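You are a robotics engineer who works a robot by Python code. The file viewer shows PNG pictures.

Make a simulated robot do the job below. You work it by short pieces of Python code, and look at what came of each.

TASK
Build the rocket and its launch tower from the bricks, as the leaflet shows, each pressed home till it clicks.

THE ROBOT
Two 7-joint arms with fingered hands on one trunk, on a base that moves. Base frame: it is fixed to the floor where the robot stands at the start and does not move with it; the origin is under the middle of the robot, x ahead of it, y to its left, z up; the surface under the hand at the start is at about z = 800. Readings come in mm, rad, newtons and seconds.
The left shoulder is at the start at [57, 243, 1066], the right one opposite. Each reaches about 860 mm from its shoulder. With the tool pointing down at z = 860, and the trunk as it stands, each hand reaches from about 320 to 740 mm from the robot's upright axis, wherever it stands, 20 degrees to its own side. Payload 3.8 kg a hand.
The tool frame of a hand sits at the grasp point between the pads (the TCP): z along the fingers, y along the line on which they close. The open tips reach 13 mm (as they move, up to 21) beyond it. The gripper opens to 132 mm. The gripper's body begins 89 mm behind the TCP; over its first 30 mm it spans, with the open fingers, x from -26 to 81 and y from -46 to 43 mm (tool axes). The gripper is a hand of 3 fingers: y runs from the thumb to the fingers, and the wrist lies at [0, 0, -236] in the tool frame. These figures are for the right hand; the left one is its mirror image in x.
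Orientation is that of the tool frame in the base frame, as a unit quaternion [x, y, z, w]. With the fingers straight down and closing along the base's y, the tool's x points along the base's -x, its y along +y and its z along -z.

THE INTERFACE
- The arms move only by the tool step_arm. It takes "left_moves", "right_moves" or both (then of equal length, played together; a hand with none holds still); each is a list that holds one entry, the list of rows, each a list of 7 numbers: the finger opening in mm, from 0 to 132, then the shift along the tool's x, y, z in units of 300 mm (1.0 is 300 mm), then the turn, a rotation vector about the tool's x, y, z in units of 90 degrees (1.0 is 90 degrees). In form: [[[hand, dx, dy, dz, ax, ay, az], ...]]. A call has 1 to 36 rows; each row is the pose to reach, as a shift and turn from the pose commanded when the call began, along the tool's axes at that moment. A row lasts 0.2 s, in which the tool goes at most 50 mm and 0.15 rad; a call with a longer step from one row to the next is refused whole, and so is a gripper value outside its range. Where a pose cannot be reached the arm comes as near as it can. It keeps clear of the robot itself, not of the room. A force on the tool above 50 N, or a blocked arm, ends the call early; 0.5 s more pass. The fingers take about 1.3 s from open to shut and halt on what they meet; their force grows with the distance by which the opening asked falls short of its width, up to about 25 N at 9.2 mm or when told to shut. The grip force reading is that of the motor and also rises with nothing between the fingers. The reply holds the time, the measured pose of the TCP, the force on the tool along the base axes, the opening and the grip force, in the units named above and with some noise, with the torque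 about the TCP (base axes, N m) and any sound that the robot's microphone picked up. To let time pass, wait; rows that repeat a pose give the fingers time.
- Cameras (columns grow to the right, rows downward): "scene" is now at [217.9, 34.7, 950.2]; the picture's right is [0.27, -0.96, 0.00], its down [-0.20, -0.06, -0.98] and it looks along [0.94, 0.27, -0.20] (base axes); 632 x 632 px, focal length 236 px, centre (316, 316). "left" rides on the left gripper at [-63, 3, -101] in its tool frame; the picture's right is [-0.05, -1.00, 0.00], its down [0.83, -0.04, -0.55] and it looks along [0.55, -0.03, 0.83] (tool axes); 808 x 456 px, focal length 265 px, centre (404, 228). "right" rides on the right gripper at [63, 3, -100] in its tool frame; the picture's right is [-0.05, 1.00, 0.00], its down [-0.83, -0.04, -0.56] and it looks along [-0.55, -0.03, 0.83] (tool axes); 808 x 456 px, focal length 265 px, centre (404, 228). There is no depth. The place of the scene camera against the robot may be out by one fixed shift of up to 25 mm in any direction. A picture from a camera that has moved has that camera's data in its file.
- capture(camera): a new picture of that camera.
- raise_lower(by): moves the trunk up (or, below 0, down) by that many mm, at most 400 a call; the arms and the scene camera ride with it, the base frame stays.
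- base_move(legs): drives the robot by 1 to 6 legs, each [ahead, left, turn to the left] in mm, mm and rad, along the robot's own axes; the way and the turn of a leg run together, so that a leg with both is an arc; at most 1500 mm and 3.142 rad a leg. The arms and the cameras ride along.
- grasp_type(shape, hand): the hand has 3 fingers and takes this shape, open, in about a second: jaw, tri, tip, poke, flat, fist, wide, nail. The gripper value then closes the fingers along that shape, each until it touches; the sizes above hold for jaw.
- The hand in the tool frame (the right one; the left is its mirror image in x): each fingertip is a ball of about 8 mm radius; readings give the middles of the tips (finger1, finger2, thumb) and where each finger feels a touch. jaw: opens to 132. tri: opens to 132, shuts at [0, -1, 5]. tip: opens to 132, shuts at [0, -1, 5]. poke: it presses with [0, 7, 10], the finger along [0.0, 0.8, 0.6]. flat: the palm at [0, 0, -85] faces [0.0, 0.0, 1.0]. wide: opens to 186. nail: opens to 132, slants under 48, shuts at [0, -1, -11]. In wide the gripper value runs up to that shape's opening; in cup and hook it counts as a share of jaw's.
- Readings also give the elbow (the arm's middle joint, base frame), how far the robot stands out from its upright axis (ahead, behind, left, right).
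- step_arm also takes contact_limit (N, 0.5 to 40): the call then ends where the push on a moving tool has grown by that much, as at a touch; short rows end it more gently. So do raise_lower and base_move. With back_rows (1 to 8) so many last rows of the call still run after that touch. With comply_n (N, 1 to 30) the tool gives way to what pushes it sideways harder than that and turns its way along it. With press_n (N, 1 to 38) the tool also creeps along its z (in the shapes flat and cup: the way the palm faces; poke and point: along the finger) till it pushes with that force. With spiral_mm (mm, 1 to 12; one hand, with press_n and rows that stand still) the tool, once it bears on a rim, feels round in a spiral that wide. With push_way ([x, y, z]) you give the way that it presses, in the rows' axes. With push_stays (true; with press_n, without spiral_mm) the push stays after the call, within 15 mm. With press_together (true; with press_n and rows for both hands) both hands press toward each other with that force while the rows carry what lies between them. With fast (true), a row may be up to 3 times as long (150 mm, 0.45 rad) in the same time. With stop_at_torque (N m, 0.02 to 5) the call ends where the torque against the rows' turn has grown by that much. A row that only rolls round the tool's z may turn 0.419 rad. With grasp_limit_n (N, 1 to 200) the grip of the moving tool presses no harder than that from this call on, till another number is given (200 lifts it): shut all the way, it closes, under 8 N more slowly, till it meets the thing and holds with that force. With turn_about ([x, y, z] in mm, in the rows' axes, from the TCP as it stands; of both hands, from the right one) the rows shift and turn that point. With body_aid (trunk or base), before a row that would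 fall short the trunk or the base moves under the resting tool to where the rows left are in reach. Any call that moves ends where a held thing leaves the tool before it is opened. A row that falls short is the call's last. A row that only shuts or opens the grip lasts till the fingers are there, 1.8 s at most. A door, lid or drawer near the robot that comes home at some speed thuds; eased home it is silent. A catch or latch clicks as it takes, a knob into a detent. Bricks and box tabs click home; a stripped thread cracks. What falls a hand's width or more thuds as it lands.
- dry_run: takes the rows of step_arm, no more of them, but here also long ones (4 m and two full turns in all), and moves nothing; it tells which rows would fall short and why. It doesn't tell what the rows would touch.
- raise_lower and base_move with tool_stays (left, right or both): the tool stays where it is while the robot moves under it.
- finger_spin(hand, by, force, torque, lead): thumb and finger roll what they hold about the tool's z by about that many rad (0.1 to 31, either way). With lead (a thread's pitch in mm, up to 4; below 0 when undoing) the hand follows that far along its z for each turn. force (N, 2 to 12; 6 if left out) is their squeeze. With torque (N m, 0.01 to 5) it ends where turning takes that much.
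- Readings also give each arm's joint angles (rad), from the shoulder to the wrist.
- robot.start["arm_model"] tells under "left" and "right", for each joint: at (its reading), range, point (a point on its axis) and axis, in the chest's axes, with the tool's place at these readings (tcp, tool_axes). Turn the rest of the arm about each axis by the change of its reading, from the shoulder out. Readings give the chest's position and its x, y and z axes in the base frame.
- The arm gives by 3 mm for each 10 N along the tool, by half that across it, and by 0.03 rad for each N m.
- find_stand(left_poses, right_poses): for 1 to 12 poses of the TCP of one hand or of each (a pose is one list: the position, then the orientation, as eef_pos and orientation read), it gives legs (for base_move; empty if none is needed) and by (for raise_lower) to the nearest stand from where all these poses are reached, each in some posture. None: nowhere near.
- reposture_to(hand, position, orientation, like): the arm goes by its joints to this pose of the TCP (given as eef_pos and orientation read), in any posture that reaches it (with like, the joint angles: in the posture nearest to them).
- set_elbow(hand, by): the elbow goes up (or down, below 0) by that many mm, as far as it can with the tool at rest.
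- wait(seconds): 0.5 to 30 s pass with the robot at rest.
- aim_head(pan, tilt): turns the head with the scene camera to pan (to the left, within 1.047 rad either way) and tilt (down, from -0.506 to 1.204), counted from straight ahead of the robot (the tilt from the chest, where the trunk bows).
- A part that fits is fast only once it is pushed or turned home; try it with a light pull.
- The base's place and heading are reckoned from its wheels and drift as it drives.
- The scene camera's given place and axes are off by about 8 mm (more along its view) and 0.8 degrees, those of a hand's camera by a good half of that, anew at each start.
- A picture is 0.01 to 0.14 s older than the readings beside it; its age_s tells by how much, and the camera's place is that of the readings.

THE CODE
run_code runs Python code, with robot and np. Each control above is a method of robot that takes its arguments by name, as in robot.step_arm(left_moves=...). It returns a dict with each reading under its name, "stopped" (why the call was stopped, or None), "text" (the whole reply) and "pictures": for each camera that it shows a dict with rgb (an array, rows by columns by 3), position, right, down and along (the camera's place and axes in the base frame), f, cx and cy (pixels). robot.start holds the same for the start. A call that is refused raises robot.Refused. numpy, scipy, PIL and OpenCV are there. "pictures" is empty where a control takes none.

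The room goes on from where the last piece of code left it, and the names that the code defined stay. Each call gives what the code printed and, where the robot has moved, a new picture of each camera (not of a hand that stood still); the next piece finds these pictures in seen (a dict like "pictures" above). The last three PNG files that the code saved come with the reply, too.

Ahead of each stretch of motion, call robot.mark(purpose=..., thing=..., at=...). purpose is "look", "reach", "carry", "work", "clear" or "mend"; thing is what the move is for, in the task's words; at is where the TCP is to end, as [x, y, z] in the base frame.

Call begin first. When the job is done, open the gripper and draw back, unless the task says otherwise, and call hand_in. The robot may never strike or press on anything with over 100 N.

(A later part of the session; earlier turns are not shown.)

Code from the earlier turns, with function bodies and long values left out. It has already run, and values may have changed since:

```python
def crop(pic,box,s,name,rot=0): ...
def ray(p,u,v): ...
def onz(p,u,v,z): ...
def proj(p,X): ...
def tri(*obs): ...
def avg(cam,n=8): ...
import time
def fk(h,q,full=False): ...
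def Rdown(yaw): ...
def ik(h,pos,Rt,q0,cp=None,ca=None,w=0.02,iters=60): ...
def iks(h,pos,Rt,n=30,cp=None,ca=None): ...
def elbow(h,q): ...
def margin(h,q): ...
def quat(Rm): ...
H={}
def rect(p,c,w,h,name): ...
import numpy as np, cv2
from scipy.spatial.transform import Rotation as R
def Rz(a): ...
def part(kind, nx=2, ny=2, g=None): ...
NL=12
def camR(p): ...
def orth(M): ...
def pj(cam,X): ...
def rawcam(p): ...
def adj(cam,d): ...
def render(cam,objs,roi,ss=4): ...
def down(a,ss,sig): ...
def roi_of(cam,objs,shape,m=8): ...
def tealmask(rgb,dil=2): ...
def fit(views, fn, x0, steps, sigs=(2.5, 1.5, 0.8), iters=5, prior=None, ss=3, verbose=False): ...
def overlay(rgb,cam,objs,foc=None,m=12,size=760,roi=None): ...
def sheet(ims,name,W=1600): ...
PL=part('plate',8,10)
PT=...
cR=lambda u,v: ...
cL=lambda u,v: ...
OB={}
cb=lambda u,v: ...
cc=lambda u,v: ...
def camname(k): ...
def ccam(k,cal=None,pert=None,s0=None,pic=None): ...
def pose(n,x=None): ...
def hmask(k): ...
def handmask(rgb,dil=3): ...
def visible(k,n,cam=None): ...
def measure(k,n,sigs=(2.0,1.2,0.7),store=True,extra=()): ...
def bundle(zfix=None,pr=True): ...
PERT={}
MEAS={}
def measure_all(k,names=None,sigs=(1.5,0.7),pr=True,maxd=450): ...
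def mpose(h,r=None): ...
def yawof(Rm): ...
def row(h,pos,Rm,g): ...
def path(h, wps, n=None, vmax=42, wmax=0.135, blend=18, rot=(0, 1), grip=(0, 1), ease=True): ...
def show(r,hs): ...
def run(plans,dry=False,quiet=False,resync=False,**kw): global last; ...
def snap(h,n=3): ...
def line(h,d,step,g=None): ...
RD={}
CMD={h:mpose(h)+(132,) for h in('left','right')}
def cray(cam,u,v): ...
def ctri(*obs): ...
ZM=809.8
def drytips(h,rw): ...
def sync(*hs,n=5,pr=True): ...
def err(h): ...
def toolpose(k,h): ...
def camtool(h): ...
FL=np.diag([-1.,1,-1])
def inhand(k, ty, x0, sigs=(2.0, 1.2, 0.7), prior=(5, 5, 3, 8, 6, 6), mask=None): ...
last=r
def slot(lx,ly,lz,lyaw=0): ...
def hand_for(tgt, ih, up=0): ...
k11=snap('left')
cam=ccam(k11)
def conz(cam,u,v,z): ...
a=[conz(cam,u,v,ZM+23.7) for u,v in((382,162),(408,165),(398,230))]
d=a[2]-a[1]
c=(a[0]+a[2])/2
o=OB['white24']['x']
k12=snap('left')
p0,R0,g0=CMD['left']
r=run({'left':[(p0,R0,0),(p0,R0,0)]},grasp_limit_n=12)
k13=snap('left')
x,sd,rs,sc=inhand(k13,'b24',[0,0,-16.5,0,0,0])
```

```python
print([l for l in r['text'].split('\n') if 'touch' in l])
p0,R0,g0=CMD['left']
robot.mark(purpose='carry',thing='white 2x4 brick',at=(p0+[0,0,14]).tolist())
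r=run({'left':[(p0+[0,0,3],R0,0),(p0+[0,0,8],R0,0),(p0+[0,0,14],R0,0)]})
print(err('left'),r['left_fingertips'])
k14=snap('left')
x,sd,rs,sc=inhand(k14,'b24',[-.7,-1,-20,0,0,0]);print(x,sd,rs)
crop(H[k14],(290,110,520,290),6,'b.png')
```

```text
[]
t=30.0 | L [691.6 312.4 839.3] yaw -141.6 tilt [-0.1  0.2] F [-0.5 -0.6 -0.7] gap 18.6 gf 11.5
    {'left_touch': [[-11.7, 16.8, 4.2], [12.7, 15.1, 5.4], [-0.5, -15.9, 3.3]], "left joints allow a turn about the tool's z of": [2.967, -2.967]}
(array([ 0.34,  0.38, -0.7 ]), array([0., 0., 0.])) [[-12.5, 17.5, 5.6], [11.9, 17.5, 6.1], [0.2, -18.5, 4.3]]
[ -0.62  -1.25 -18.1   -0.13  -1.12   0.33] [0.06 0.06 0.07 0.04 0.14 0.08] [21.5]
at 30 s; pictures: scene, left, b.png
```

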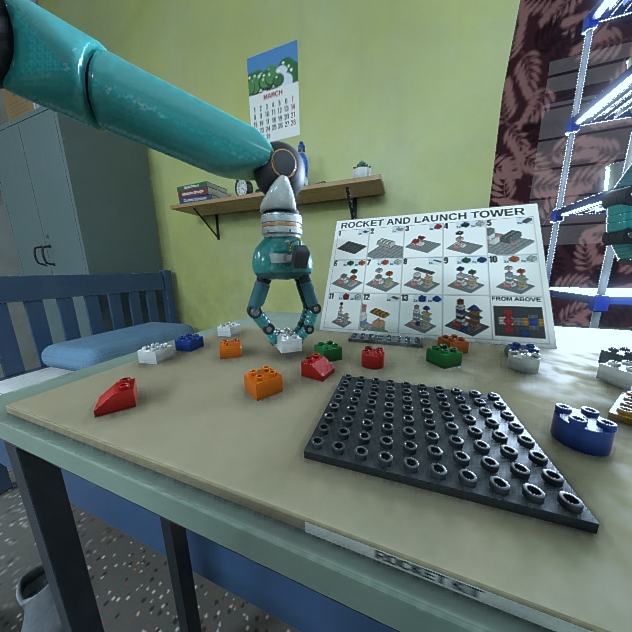

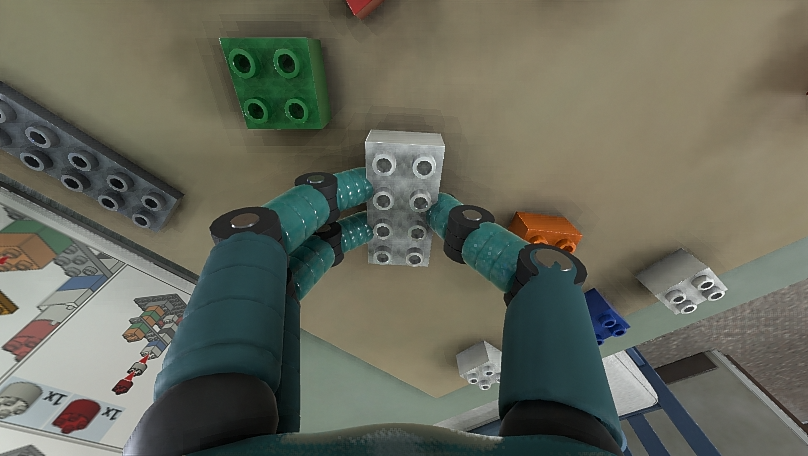

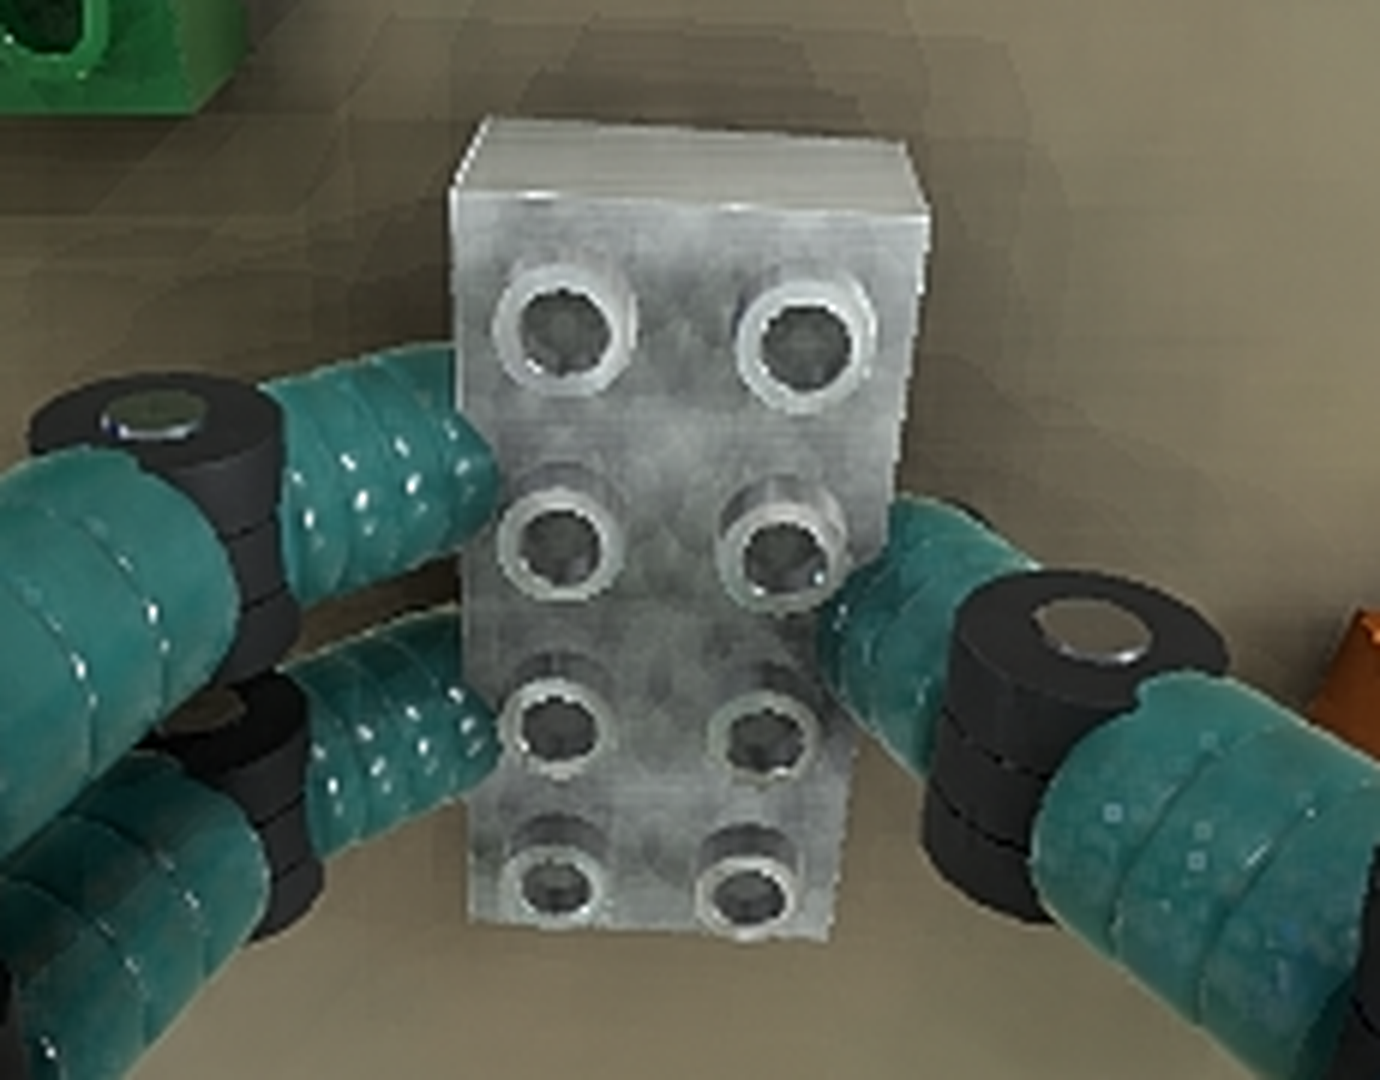

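```python
IH=x.copy();OB['white24']['moved']=True
T=slot(0,32,6.4,270)
p,Rt=hand_for(T,IH,4.5+5);print(T,p)
p0=CMD['left'][0]
pl=path('left',([np.r_[p0[:2],872],np.r_[p[:2]+[8,8],872],p+[0,0,10],p],Rt,0),vmax=32,blend=12,rot=(0.12,.85))
robot.mark(purpose='carry',thing='white 2x4 brick',at=p.tolist())
r=run({'left':pl});print(err('left'))
```

```text
[553.26 165.25 816.2  266.89] [554.47 164.56 843.8 ]
t=32.4 | L [554.7 165.5 845.2] yaw -93.2 tilt [-0.2  0.2] F [ 0.2 -0.3  0.5] gap 18.6 gf 11.6
    {'left_touch': [[-12.0, 16.2, 5.4], [13.0, 16.0, 4.2], [0.6, -16.1, 4.2]], "left joints allow a turn about the tool's z of": [4.538, -2.094]}
(array([0.23, 0.94, 1.4 ]), array([ 0.,  0., -0.]))
at 32 s; pictures: scene, left
```

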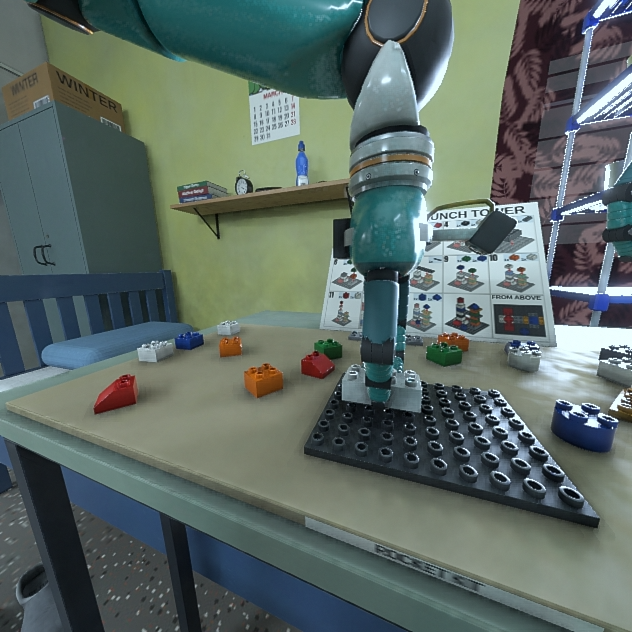

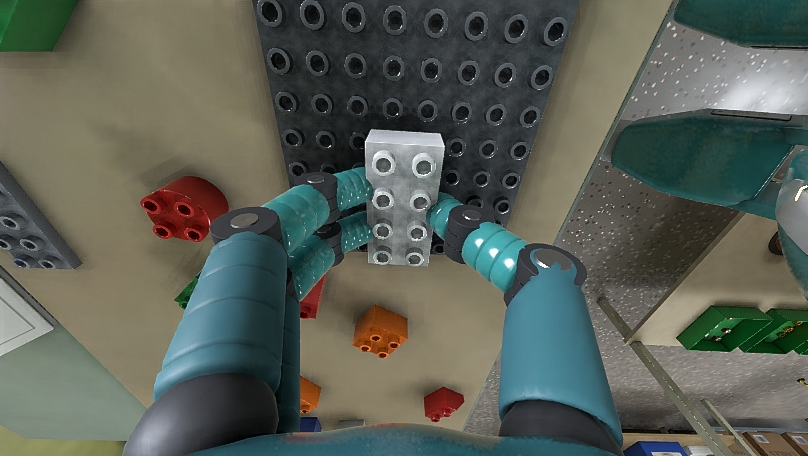

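```python
lib6=r'''
BUILT=[]   # (type,[lx,ly,lz,lyaw],name)
def Rxy(a,b): return R.from_rotvec([np.radians(a),np.radians(b),0]).as_matrix()
def assembly(x):
    Rb=Rxy(x[4],x[5])@Rz(x[3]) if len(x)>4 else Rz(x[3])
    return [(PL,Rb,np.array(x[:3]))]+[(PT[ty],Rb@Rz(l[3]),x[:3]+Rb@np.array(l[:3],float)) for ty,l,nm in BUILT]
def dil(m,k): return cv2.dilate(m.astype(np.uint8),cv2.getStructuringElement(cv2.MORPH_ELLIPSE,(2*k+1,2*k+1)))>0
def silhouette(cam,objs,shape): return render(cam,objs,(0,0,shape[1],shape[0]),1)>0
def fitasm(k,cam,mask,sigs=(2.5,1.2,0.7),x0=None,prior=(5,5,4,2,.5,.5)):
    v=dict(rgb=H[k]['rgb'],mask=mask);n=1+len(BUILT)
    fn=lambda x:[(cam,assembly(x),list(range(n)))]
    x,sd,rs,A=fit([v],fn,np.r_[OB['base']['x'],0,0] if x0 is None else x0,[.15,.15,.3,.15,.2,.2],sigs=sigs,prior=prior,iters=4,ss=3)
    return x,sd,rs
def tilts(Rm): return np.degrees([-Rm[1,2],Rm[0,2]])
def rel(k,ty,ih0,tl,store=True,name='a.png'):
    h=camname(k);ih,sd,rs,sc=inhand(k,ty,ih0)
    cam=ccam(k);ct=sc[0];o=sc[1][0]
    Rw=cam[0]@ct[0].T;held=(o[0],Rw@o[1],cam[1]+Rw@(o[2]-ct[1]))
    m=dil(hmask(k),9)|dil(silhouette(cam,[held],H[k]['rgb'].shape),4)
    xb,sdb,rsb=fitasm(k,cam,m);A=assembly(xb);Rb,tb=A[0][1:]
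    pl=Rb.T@(held[2]-tb);Rl=Rb.T@held[1];yaw=np.degrees(np.arctan2(Rl[1,0],Rl[0,0]))
    e=np.r_[pl-tl[:3],(yaw-tl[3]+180)%360-180]
    print(k,'inhand',ih,rs,'\n  base',xb,sdb[:3],rsb,'\n  brick-target (plate axes)',e,'tilt',tilts(Rl))
    if store:
        uv=pj(cam,(PL['st']+[0,0,3])@Rb.T+tb);sh=m.shape
        ok=np.array([4<u<sh[1]-4 and 4<v<sh[0]-4 and not m[int(v),int(u)] for u,v in uv])
        if ok.sum()>=10:
            i=np.where(ok)[0][::max(1,ok.sum()//12)];MEAS[(k,'base')]=((PL['st']+[0,0,3])[i],uv[i],0.35)
    im=overlay(H[k]['rgb'],cam,A+[held],roi=(154,0,654,330),size=1500);mm=cv2.resize(m[0:330,154:654].astype(np.uint8),im.shape[1::-1],interpolation=0)>0
    im[mm]=(im[mm]*.8).astype(np.uint8);sheet([im],name)
    return ih,e,tilts(Rl),xb,held
def scenerel(held_ty,tl,e,k=None,name='b.png',sigs=(1.5,0.8)):
    k=k or snap('scene');cam=ccam(k);rgb=H[k]['rgb'];hm=handmask(rgb,2)
    b=OB['base']['x'];g=(PT[held_ty],Rz(b[3]+tl[3]+e[3]),b[:3]+Rz(b[3])@(np.array(tl[:3])+e[:3]))
    xb,sd,rs=fitasm(k,cam,dil(hm,5)|dil(silhouette(cam,[g],rgb.shape),5),prior=(5,5,4,1,.5,.5));A=assembly(xb);Rb,tb=A[0][1:];n=len(A)
    fn=lambda x:[(cam,A+[(PT[held_ty],Rb@Rxy(x[4],x[5])@Rz(tl[3]+x[3]),tb+Rb@(np.array(tl[:3])+x[:3]))],[n])]
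    x,sd,rs,_=fit([dict(rgb=rgb,mask=hm)],fn,np.r_[e,0,0],[.4,.2,.2,.6,.6,.6],sigs=sigs,prior=[.5,3,3,1,3,2],ss=4)
    print(k,'base',xb,'\n  scene: brick-target',x,sd,rs)
    sheet([overlay(rgb,*fn(x)[0][:2],roi=roi_of(cam,[fn(x)[0][1][n]],rgb.shape,45),size=1100)],name)
    return x
'''
open('blib6.py','w').write(lib6);exec(lib6)
k=snap('left');t=time.time()
TL=np.array([0,32,6.4,270.])
IH,e,tt,xb,held=rel(k,'b24',IH,TL);print(time.time()-t)
xs=scenerel('b24',TL,e);print(time.time()-t)
```

```text
L15 inhand [ -0.64  -1.18 -18.13   0.09  -1.64   0.59] [28.4] 
  base [551.77 135.14 809.    -3.18   0.23  -0.08] [0.   0.01 0.01] [11.4] 
  brick-target (plate axes) [ 1.55 -0.08 10.45  0.04] tilt [0.43 1.84]
10.378094673156738
S4 base [551.33 133.16 809.95  -3.13  -0.1    0.03] 
  scene: brick-target [ 1.24 -0.41 11.31  0.26 -0.08  1.28] [0.24 0.09 0.14 0.29 0.19 0.39] [20.7]
19.7576584815979
at 32 s; pictures: a.png, b.png
```

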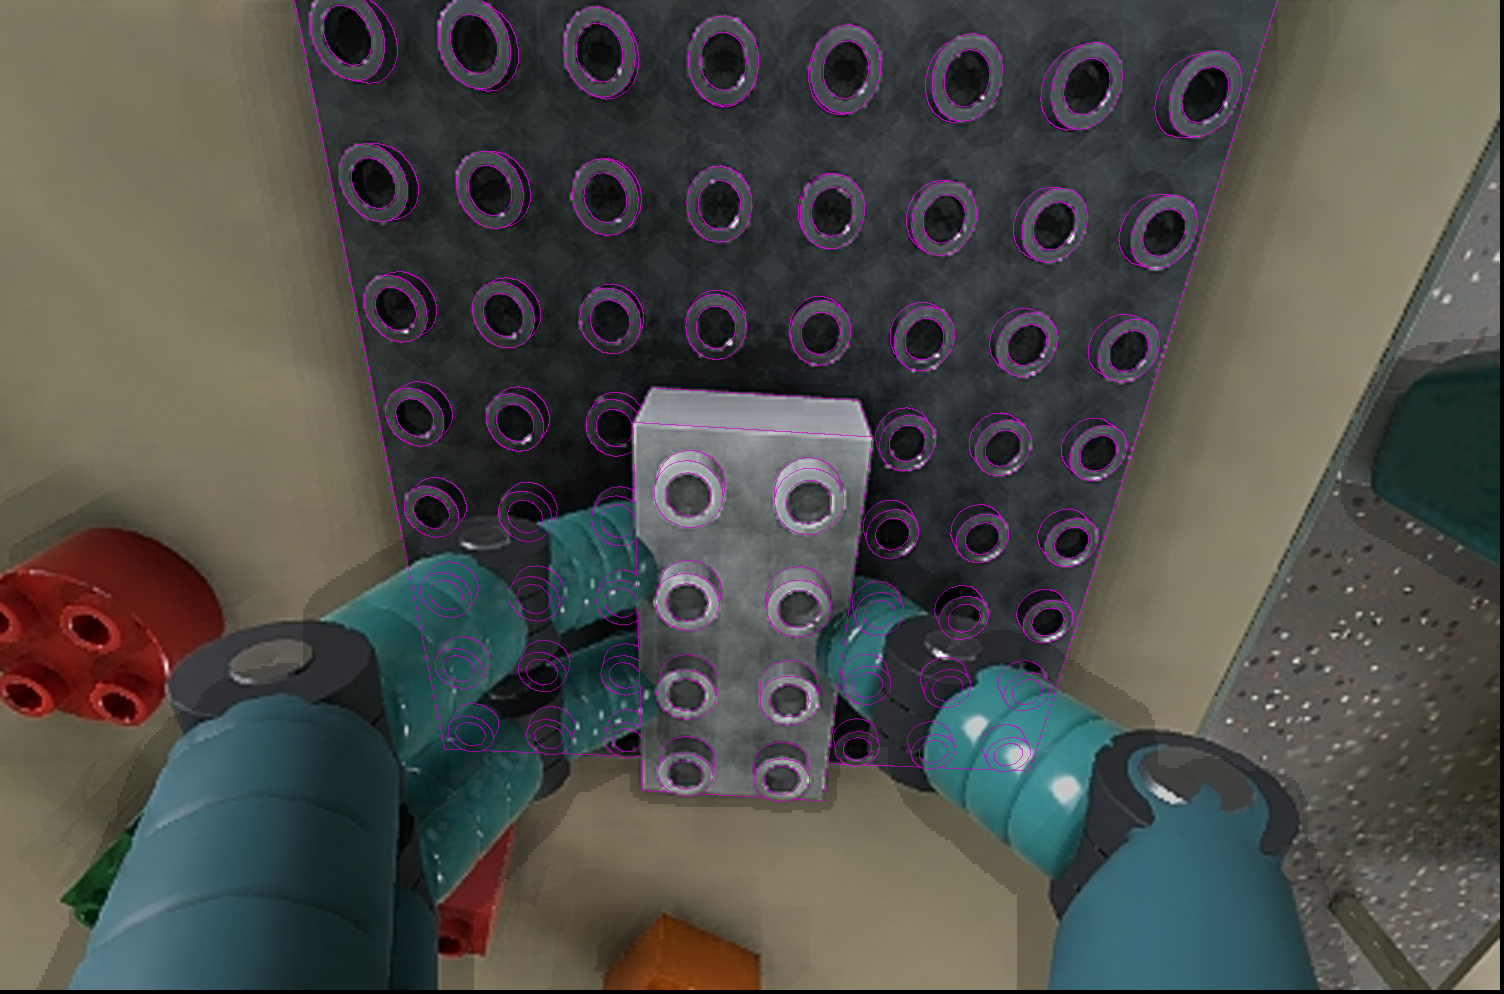

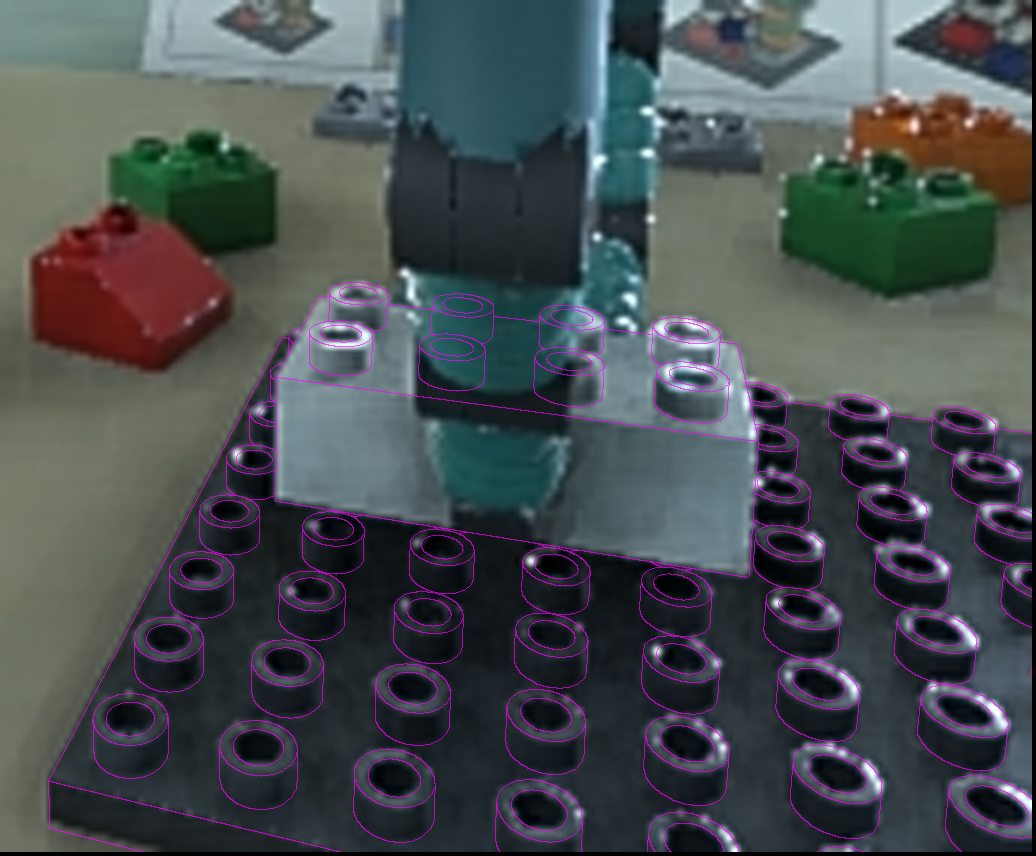

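```python
def corrected(h,e,tt,dz,ih,gain=0.7):
    # new commanded pose: brick error e (plate axes) removed, bottom dz above its seat
    p0,R0,g=CMD[h];B=Rz(OB['base']['x'][3]);c=p0+R0@FL@np.array(ih[:3])
    dR=R.from_rotvec(B@np.radians([-tt[0]*gain,-tt[1]*gain,-e[3]])).as_matrix()
    c2=c+B@np.array([-e[0],-e[1],dz-e[2]])
    return (c2+dR@(p0-c),dR@R0,g)
def lerp(a,b,f): return (a[0]+(b[0]-a[0])*f,a[1]@R.from_rotvec(R.from_matrix(a[1].T@b[1]).as_rotvec()*f).as_matrix(),b[2])
e2=np.array([1.35,-0.2,10.8,0.1])
w=corrected('left',e2,[0.2,1.5],5.0,IH)
robot.mark(purpose='work',thing='white 2x4 brick',at=(w[0]-[0,0,5]).tolist())
r=run({'left':[corrected('left',e2,[0.2,1.5],8,IH),w]})
r=run({'left':[w]*5},press_n=12)
print(r['text'])
```

```text
t=33.1 | L [553.4 165.3 838.4] yaw -93.2 tilt [ 1.1 -0.1] F [1.5 0.1 1.8] gap 19.1 gf 11.6
    {"left joints allow a turn about the tool's z of": [4.538, -2.094]}
t=34.5 | L [554.7 165.8 835.2] yaw -93.1 tilt [ 1.1 -0.2] F [3.1 1.1 5.9] gap 20.6 gf 11.9
    {'left_mean force': [2.35, 0.81, 9.62], 'left_touch': [[-12.6, 17.7, 4.9], [11.3, 17.2, 5.0], [-0.2, -15.1, 4.0]], 'right_mean force': [-0.27, -0.06, -0.02], "left joints allow a turn about the tool's z of": [4.538, -2.094]}
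clock: 34.5
left_eef_pos: [554.7, 165.8, 835.2]
left_orientation: [0.726, 0.688, 0.006, 0.008]
left_ft_force: [3.1, 1.1, 5.9]
left_mean force: [2.35, 0.81, 9.62]
left_moment: [-0.01, 0.1, 0.02]
left_finger_gap: 20.6
left_grasp_force: 11.9
left_shape: jaw
left_fingertips: [[-12.2, 19.2, 5.1], [11.8, 18.6, 5.3], [0.4, -17.5, 3.9]]
left_touch: [[-12.6, 17.7, 4.9], [11.3, 17.2, 5.0], [-0.2, -15.1, 4.0]]
left_joint angles: [2.34, 0.808, -1.808, 2.04, 1.756, -1.107, 1.574]
left_elbow: [534.6, 434.9, 1198.1]
right_eef_pos: [655.7, -98.6, 956.0]
right_orientation: [-0.135, 0.991, -0.001, -0.002]
right_ft_force: [-0.8, 0.6, -0.7]
right_mean force: [-0.27, -0.06, -0.02]
right_moment: [0.03, 0.0, 0.04]
right_finger_gap: 53.8
right_grasp_force: 0.1
right_shape: jaw
right_fingertips: [[12.5, 35.1, 4.7], [-11.7, 34.6, 5.2], [-0.7, -35.0, 3.9]]
right_joint angles: [1.909, 1.293, -1.091, 1.784, 1.763, -1.749, -0.885]
right_elbow: [461.5, -317.3, 1135.4]
left joints allow a turn about the tool's z of: [4.538, -2.094]
trunk travel left (down, up): [-377.0, 104.0]
robot x, y, heading: [148.3, 140.6, -0.001]
stands out: [559.0, 280.0, 367.0, 523.0]
chest position: [188.2, 138.1, 1076.0]
chest axes: [[0.8944, -0.0037, -0.4473], [0.0041, 1.0, -0.0001], [0.4473, -0.0017, 0.8944]]
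head pan, tilt: [0.274, 0.204]
at 34 s; pictures: scene, left
```

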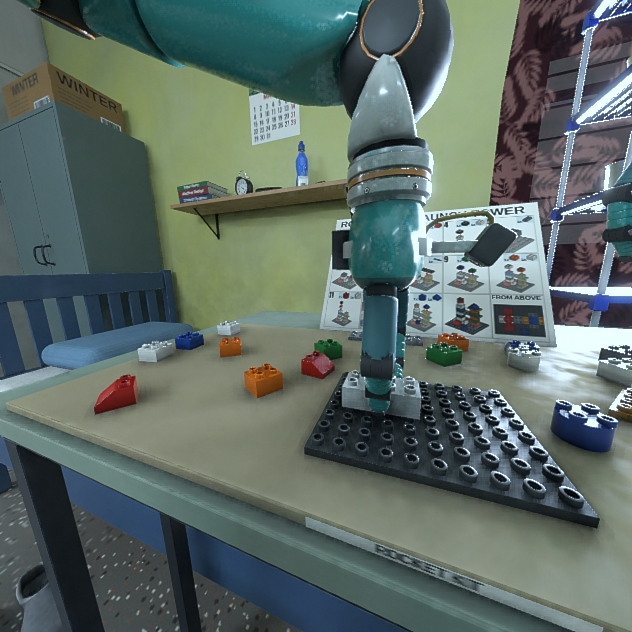

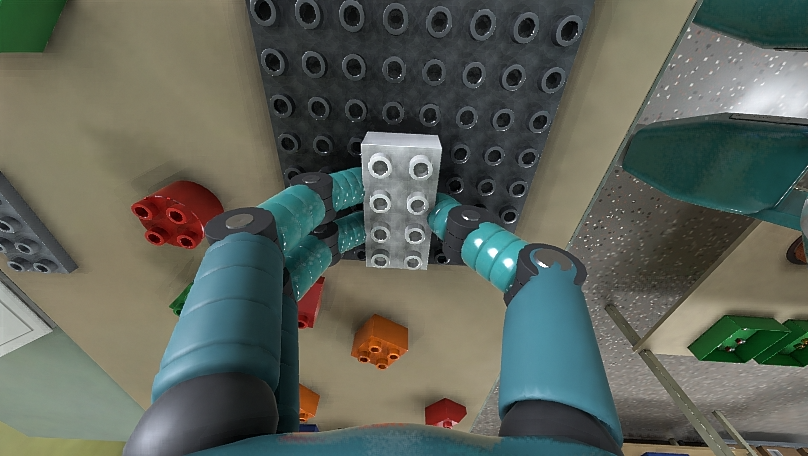

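```python
sync('left')
k=snap('left')
IH,e,tt,xb,held=rel(k,'b24',IH,TL)
xs=scenerel('b24',TL,e)
```

```text
sync left shift [-1.12 -1.03 -3.52] [ 0.4  1.8 -0.4] | meas-cmd [1.12 1.03 3.52] [-0.4 -1.8  0.4]
L16 inhand [ -1.13  -0.22 -16.     0.56  -1.69   1.07] [27.7] 
  base [552.03 132.3  805.56  -3.06   0.28   2.9 ] [0.04 0.05 0.05] [17.2] 
  brick-target (plate axes) [-0.8   2.56  7.69  0.56] tilt [ 0.84 -2.4 ]
S5 base [551.25 133.17 809.84  -3.11  -0.11   0.06] 
  scene: brick-target [ 0.93 -0.29  5.38 -0.12 -0.18  0.64] [0.26 0.07 0.13 0.27 0.17 0.32] [22.]
at 34 s; pictures: scene, a.png, b.png
```

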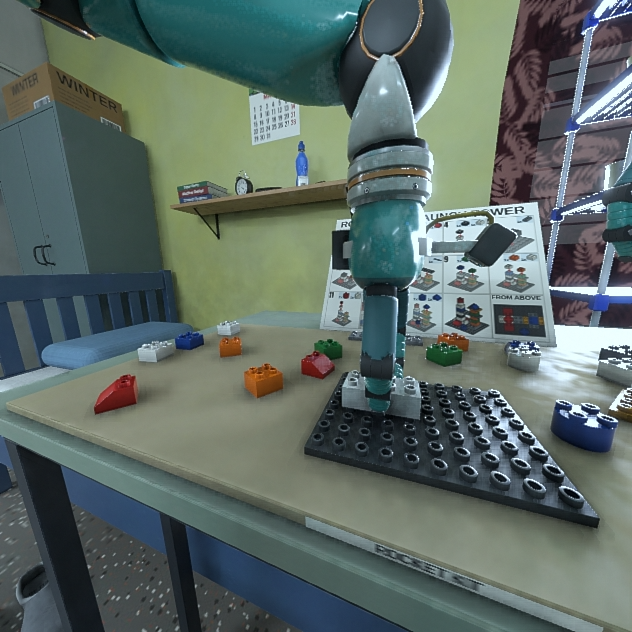

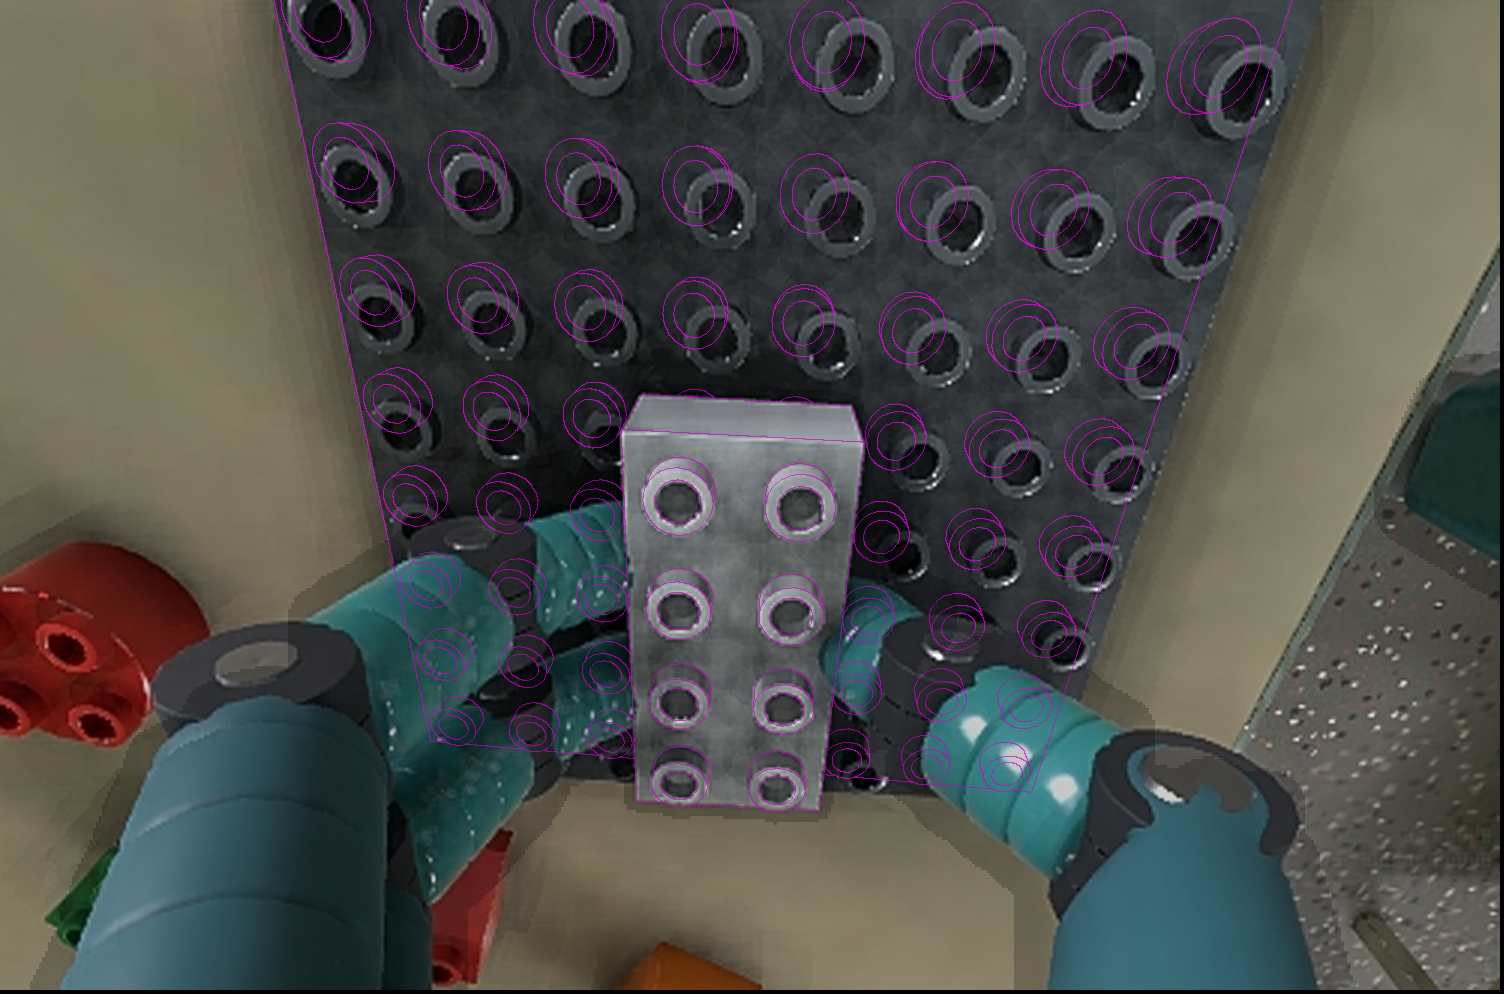

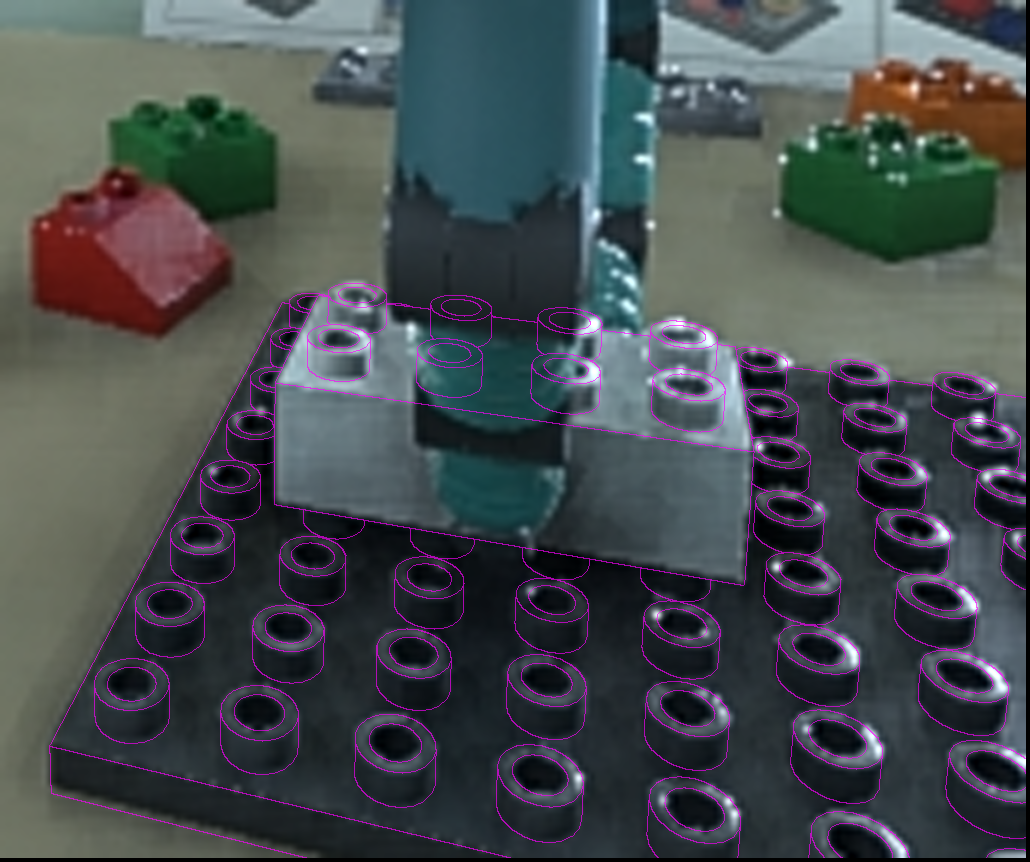

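```python
MEAS.pop(('L16','base'),None)
lib7=r'''
def coarse(v,fn,cands,sig=1.5,ss=2):
    cam,objs,foc=fn(cands[len(cands)//2])[0];roi=roi_of(cam,[objs[k] for k in foc],v['rgb'].shape,14)
    sl=(slice(roi[1],roi[3]),slice(roi[0],roi[2]));ok=~v['mask'][sl] if v.get('mask') is not None else np.ones((roi[3]-roi[1],roi[2]-roi[0]),bool)
    lab=render(cam,objs,roi,1);ok&=dil(np.isin((lab.astype(int)-1)//NL,foc)&(lab>0),9)
    img=cv2.GaussianBlur(v['rgb'][sl].astype(np.float32),(0,0),sig);okf=ok.astype(np.float32);den=cv2.GaussianBlur(okf,(0,0),7)+1e-6;out=[]
    for c in cands:
        cam,objs,foc=fn(c)[0];lab=render(cam,objs,roi,ss);l1=lab[ss//2::ss,ss//2::ss];n=len(objs)*NL+2
        cnt=np.bincount(l1[ok],minlength=n)+1e-3;lut=np.stack([np.bincount(l1[ok],v['rgb'][sl][...,j][ok].astype(float),n)/cnt for j in range(3)],1).astype(np.float32)
        r=(img-down(lut[lab],ss,sig))*okf[...,None];r=r-cv2.GaussianBlur(r,(0,0),7)/den[...,None]
        out.append(np.log1p((r[ok]**2).sum(1)/150).mean())
    return np.array(cands[int(np.argmin(out))],float),np.array(out)
def fitasm(k,cam,mask,sigs=(1.5,0.7),x0=None,prior=(5,5,4,2,.5,.5),rad=3):
    v=dict(rgb=H[k]['rgb'],mask=mask);n=1+len(BUILT)
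    fn=lambda x:[(cam,assembly(x),list(range(n)))]
    x0=np.r_[OB['base']['x'],0,0] if x0 is None else x0
    if rad:
        g=np.arange(-rad,rad+.1,1.0);x0,_=coarse(v,fn,[x0+[a,b,0,0,0,0] for a in g for b in g])
    x,sd,rs,A=fit([v],fn,x0,[.15,.15,.3,.15,.2,.2],sigs=sigs,prior=prior,iters=5,ss=3)
    return x,sd,rs
'''
open('blib7.py','w').write(lib7);exec(lib7)
t=time.time();IH,e,tt,xb,held=rel('L16','b24',IH,TL);print(time.time()-t)
```

```text
L16 inhand [ -1.13  -0.22 -15.99   0.56  -1.69   1.07] [27.7] 
  base [549.07 134.83 809.23  -3.09   0.23   0.  ] [0.   0.   0.01] [11.3] 
  brick-target (plate axes) [3.   0.21 3.99 0.54] tilt [0.74 0.5 ]
12.095407724380493
at 34 s; pictures: a.png
```

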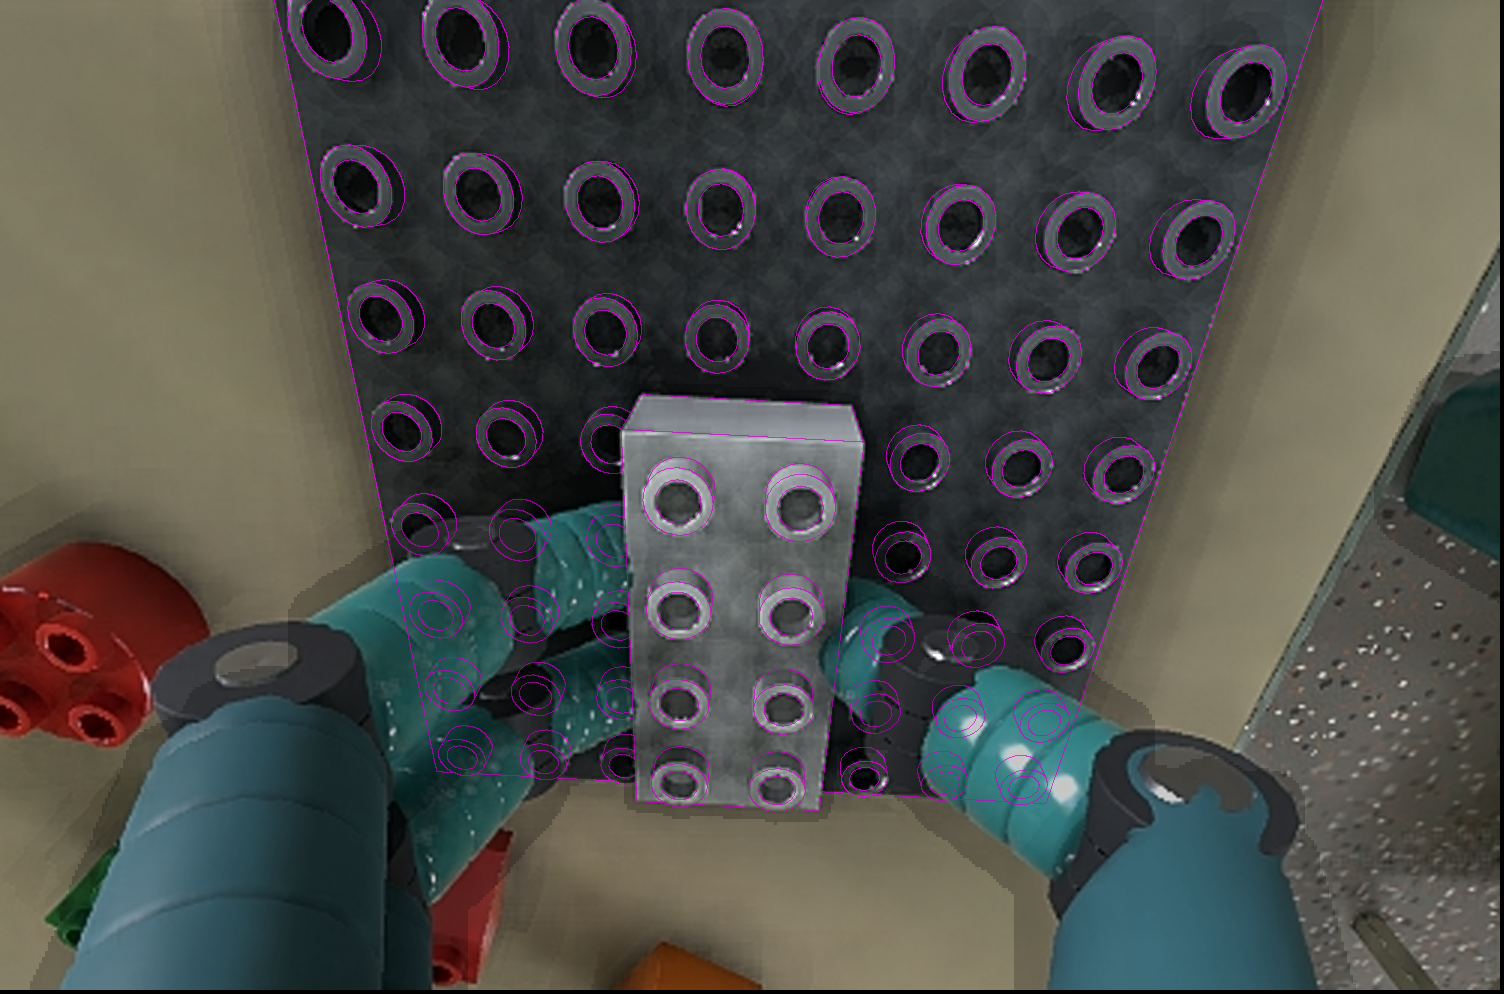

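```python
for k in [k for k in RD if k[0]=='L']:
    p,Rm=toolpose(k,'left');c=rawcam(H[k]);ct=camtool('left')
    print(k,Rm.T@(c[1]-p),(R.from_matrix((Rm.T@c[0]).T@ct[0]).as_rotvec()*1e3).round(1),RD[k]['robot x, y, heading'],RD[k]['chest position'],H[k]['age_s'],c[1])
print(last['pictures']['left']['position'])
c=robot.capture(camera='left');print(c['text'],c['pictures']['left']['position'])
print(held[2],ccam('L16')[1])
```

```text
L2 [ -62.6     2.12 -101.05] [0.3 7.2 0.5] [148.3, 136.0, -0.004] [189.0, 137.3, 1076.8] 0.029 [677.4 329.2 985.5]
L3 [ -64.2     1.83 -102.5 ] [0.  4.8 0.4] [148.3, 136.1, -0.004] [187.0, 137.1, 1077.1] 0.034 [678.4 325.7 925.1]
L4 [ -62.2     2.42 -101.08] [-1.9  5.  -0.5] [148.4, 136.1, -0.004] [189.3, 138.2, 1076.8] 0.016 [677.3 327.7 926.8]
L5 [ -64.2     1.83 -100.29] [-2.1  1.5 -1.2] [148.4, 136.1, -0.004] [188.8, 137.9, 1076.8] 0.035 [675.9 325.2 935.6]
L6 [ -63.3     2.69 -100.87] [-0.1  5.3 -1.3] [148.4, 136.1, -0.004] [187.8, 137.9, 1076.5] 0.036 [676.7 331.8 941.6]
L7 [ -63.71    2.92 -100.5 ] [-3.   5.   1.2] [148.4, 136.1, -0.004] [188.3, 137.6, 1078.5] 0.039 [681.7 346.2 968.7]
L8 [ -61.72    0.94 -101.3 ] [-4.3  6.8  0.3] [148.4, 136.1, -0.004] [187.9, 137.4, 1078.6] 0.046 [681.  348.6 930. ]
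L9 [ -60.62    2.69 -103.01] [-2.   5.1  3.1] [148.4, 136.1, -0.004] [188.6, 137.8, 1076.7] 0.014 [677.3 344.6 976.5]
L10 [ -60.49    2.64 -103.01] [-2.   5.4  2.9] [148.4, 136.1, -0.004] [188.7, 137.8, 1076.7] 0.025 [677.4 344.7 976.5]
L11 [ -63.38    2.86 -102.29] [-0.6  7.  -0.1] [148.3, 140.7, -0.001] [188.6, 138.5, 1076.1] 0.04 [629.9 255.5 985.5]
L12 [ -61.34    1.31 -100.8 ] [-4.1  4.8 -3.3] [148.3, 140.6, -0.001] [188.5, 137.8, 1079.6] 0.036 [644.9 271.5 926.9]
L13 [ -61.24    2.64 -102.39] [-2.1  7.   2.3] [148.3, 140.6, -0.001] [188.2, 137.6, 1079.6] 0.038 [645.3 271.  930.2]
L14 [ -62.39    1.83 -102.39] [-2.   4.6 -1.1] [148.3, 140.6, -0.001] [188.5, 137.9, 1079.6] 0.039 [644.  271.8 941.6]
L15 [ -61.5     3.72 -100.58] [-3.5  6.3 -0.3] [148.3, 140.6, -0.001] [188.6, 138.1, 1076.0] 0.042 [555.3 103.6 945.6]
L16 [ -62.58    1.08 -102.16] [-1.5  6.4  0.1] [148.3, 140.6, -0.001] [188.2, 138.1, 1076.0] 0.028 [550.4 103.6 937.5]
Traceback (most recent call last):
  File "code43", line 5, in <module>
    print(last['pictures']['left']['position'])
          ~~~~~~~~~~~~~~~~^^^^^^^^
KeyError: 'left'
at 34 s; pictures: none, as the robot has not moved
```

```python
p0,R0,g=CMD['left'];B=Rz(OB['base']['x'][3])
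Rn=R.from_rotvec([0,0,np.radians(-0.3)]).as_matrix()@R0
w1=(p0+[0,0,4.0],R0,0);w2=(p0+B@[-2.6,-0.1,4.5],Rn,0)
r=run({'left':[w1,w2]})
k=snap('left');IH,e,tt,xb,held=rel(k,'b24',IH,TL)
```

```text
t=35.4 | L [551.5 165.  837.6] yaw -93.2 tilt [ 1.  -0.2] F [ 0.6  2.1 10.4] gap 19.9 gf 12.5
    {"left joints allow a turn about the tool's z of": [4.538, -2.094]}
L17 inhand [ -1.46  -0.5  -19.25  -0.06  -1.07   1.23] [26.3] 
  base [550.81 134.76 808.78  -3.41   0.3   -0.02] [0.   0.   0.01] [11.2] 
  brick-target (plate axes) [-0.16  0.35  2.85  0.12] tilt [0.83 0.08]
at 36 s; pictures: scene, a.png
```

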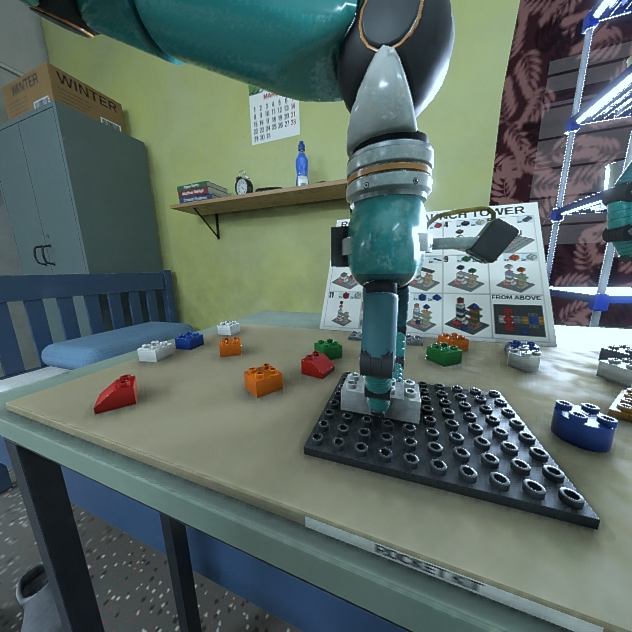

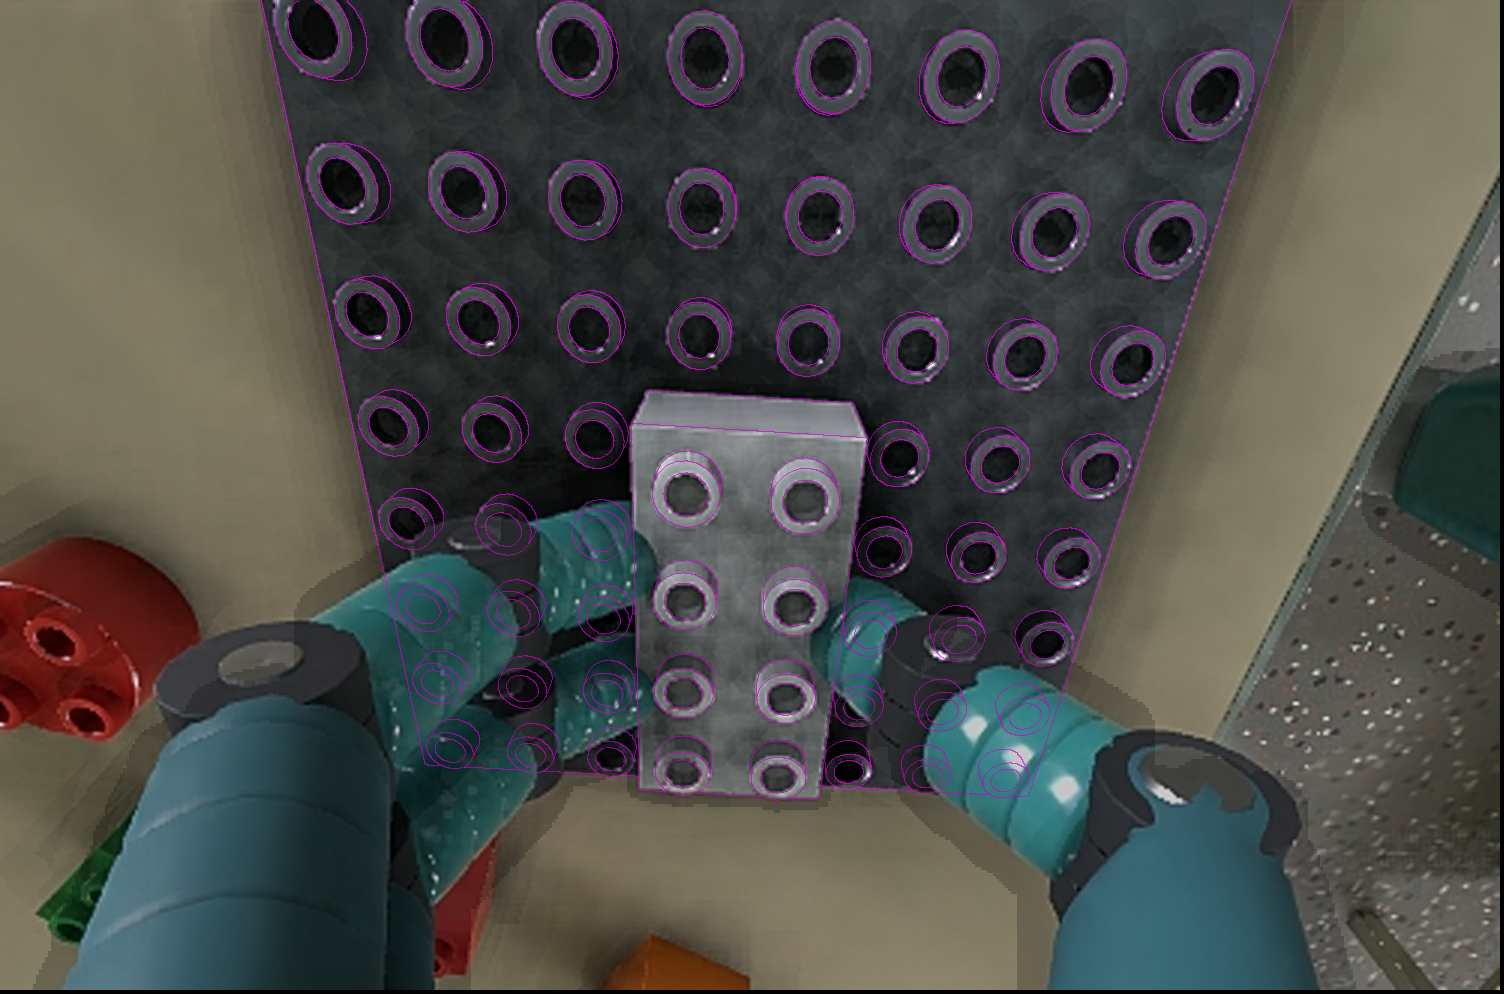

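```python
w=CMD['left']
r=run({'left':[w]*5},press_n=22)
print(r['left_fingertips'])
sync('left')
k=snap('left');IH,e,tt,xb,held=rel(k,'b24',IH,TL)
```

```text
t=36.8 | L [552.3 164.8 832. ] yaw -93.5 tilt [ 1.5 -0.2] F [ 1.7  2.3 12.3] gap 22.0 gf 11.6
    {'left_mean force': [1.94, 1.4, 13.23], 'left_touch': [[-10.6, 16.8, 5.4], [11.3, 18.1, 6.3], [0.1, -15.1, 3.9]], 'right_mean force': [-0.26, 0.02, -0.01], "left joints allow a turn about the tool's z of": [4.538, -1.396]}
[[-12.5, 20.4, 4.3], [11.9, 20.4, 4.9], [0.2, -17.7, 3.0]]
sync left shift [-1.04 -0.3  -8.11] [-0.1  6.8  1.6] | meas-cmd [1.04 0.3  8.11] [ 0.1 -6.8 -1.6]
L18 inhand [ -1.8    0.27 -12.45  -0.04  -4.19   2.76] [27.8] 
  base [551.13 135.27 808.04  -3.7    0.26   0.06] [0.   0.   0.01] [11.5] 
  brick-target (plate axes) [-0.03  0.38  3.49  0.09] tilt [2.36 2.84]
at 37 s; pictures: scene, left, a.png
```

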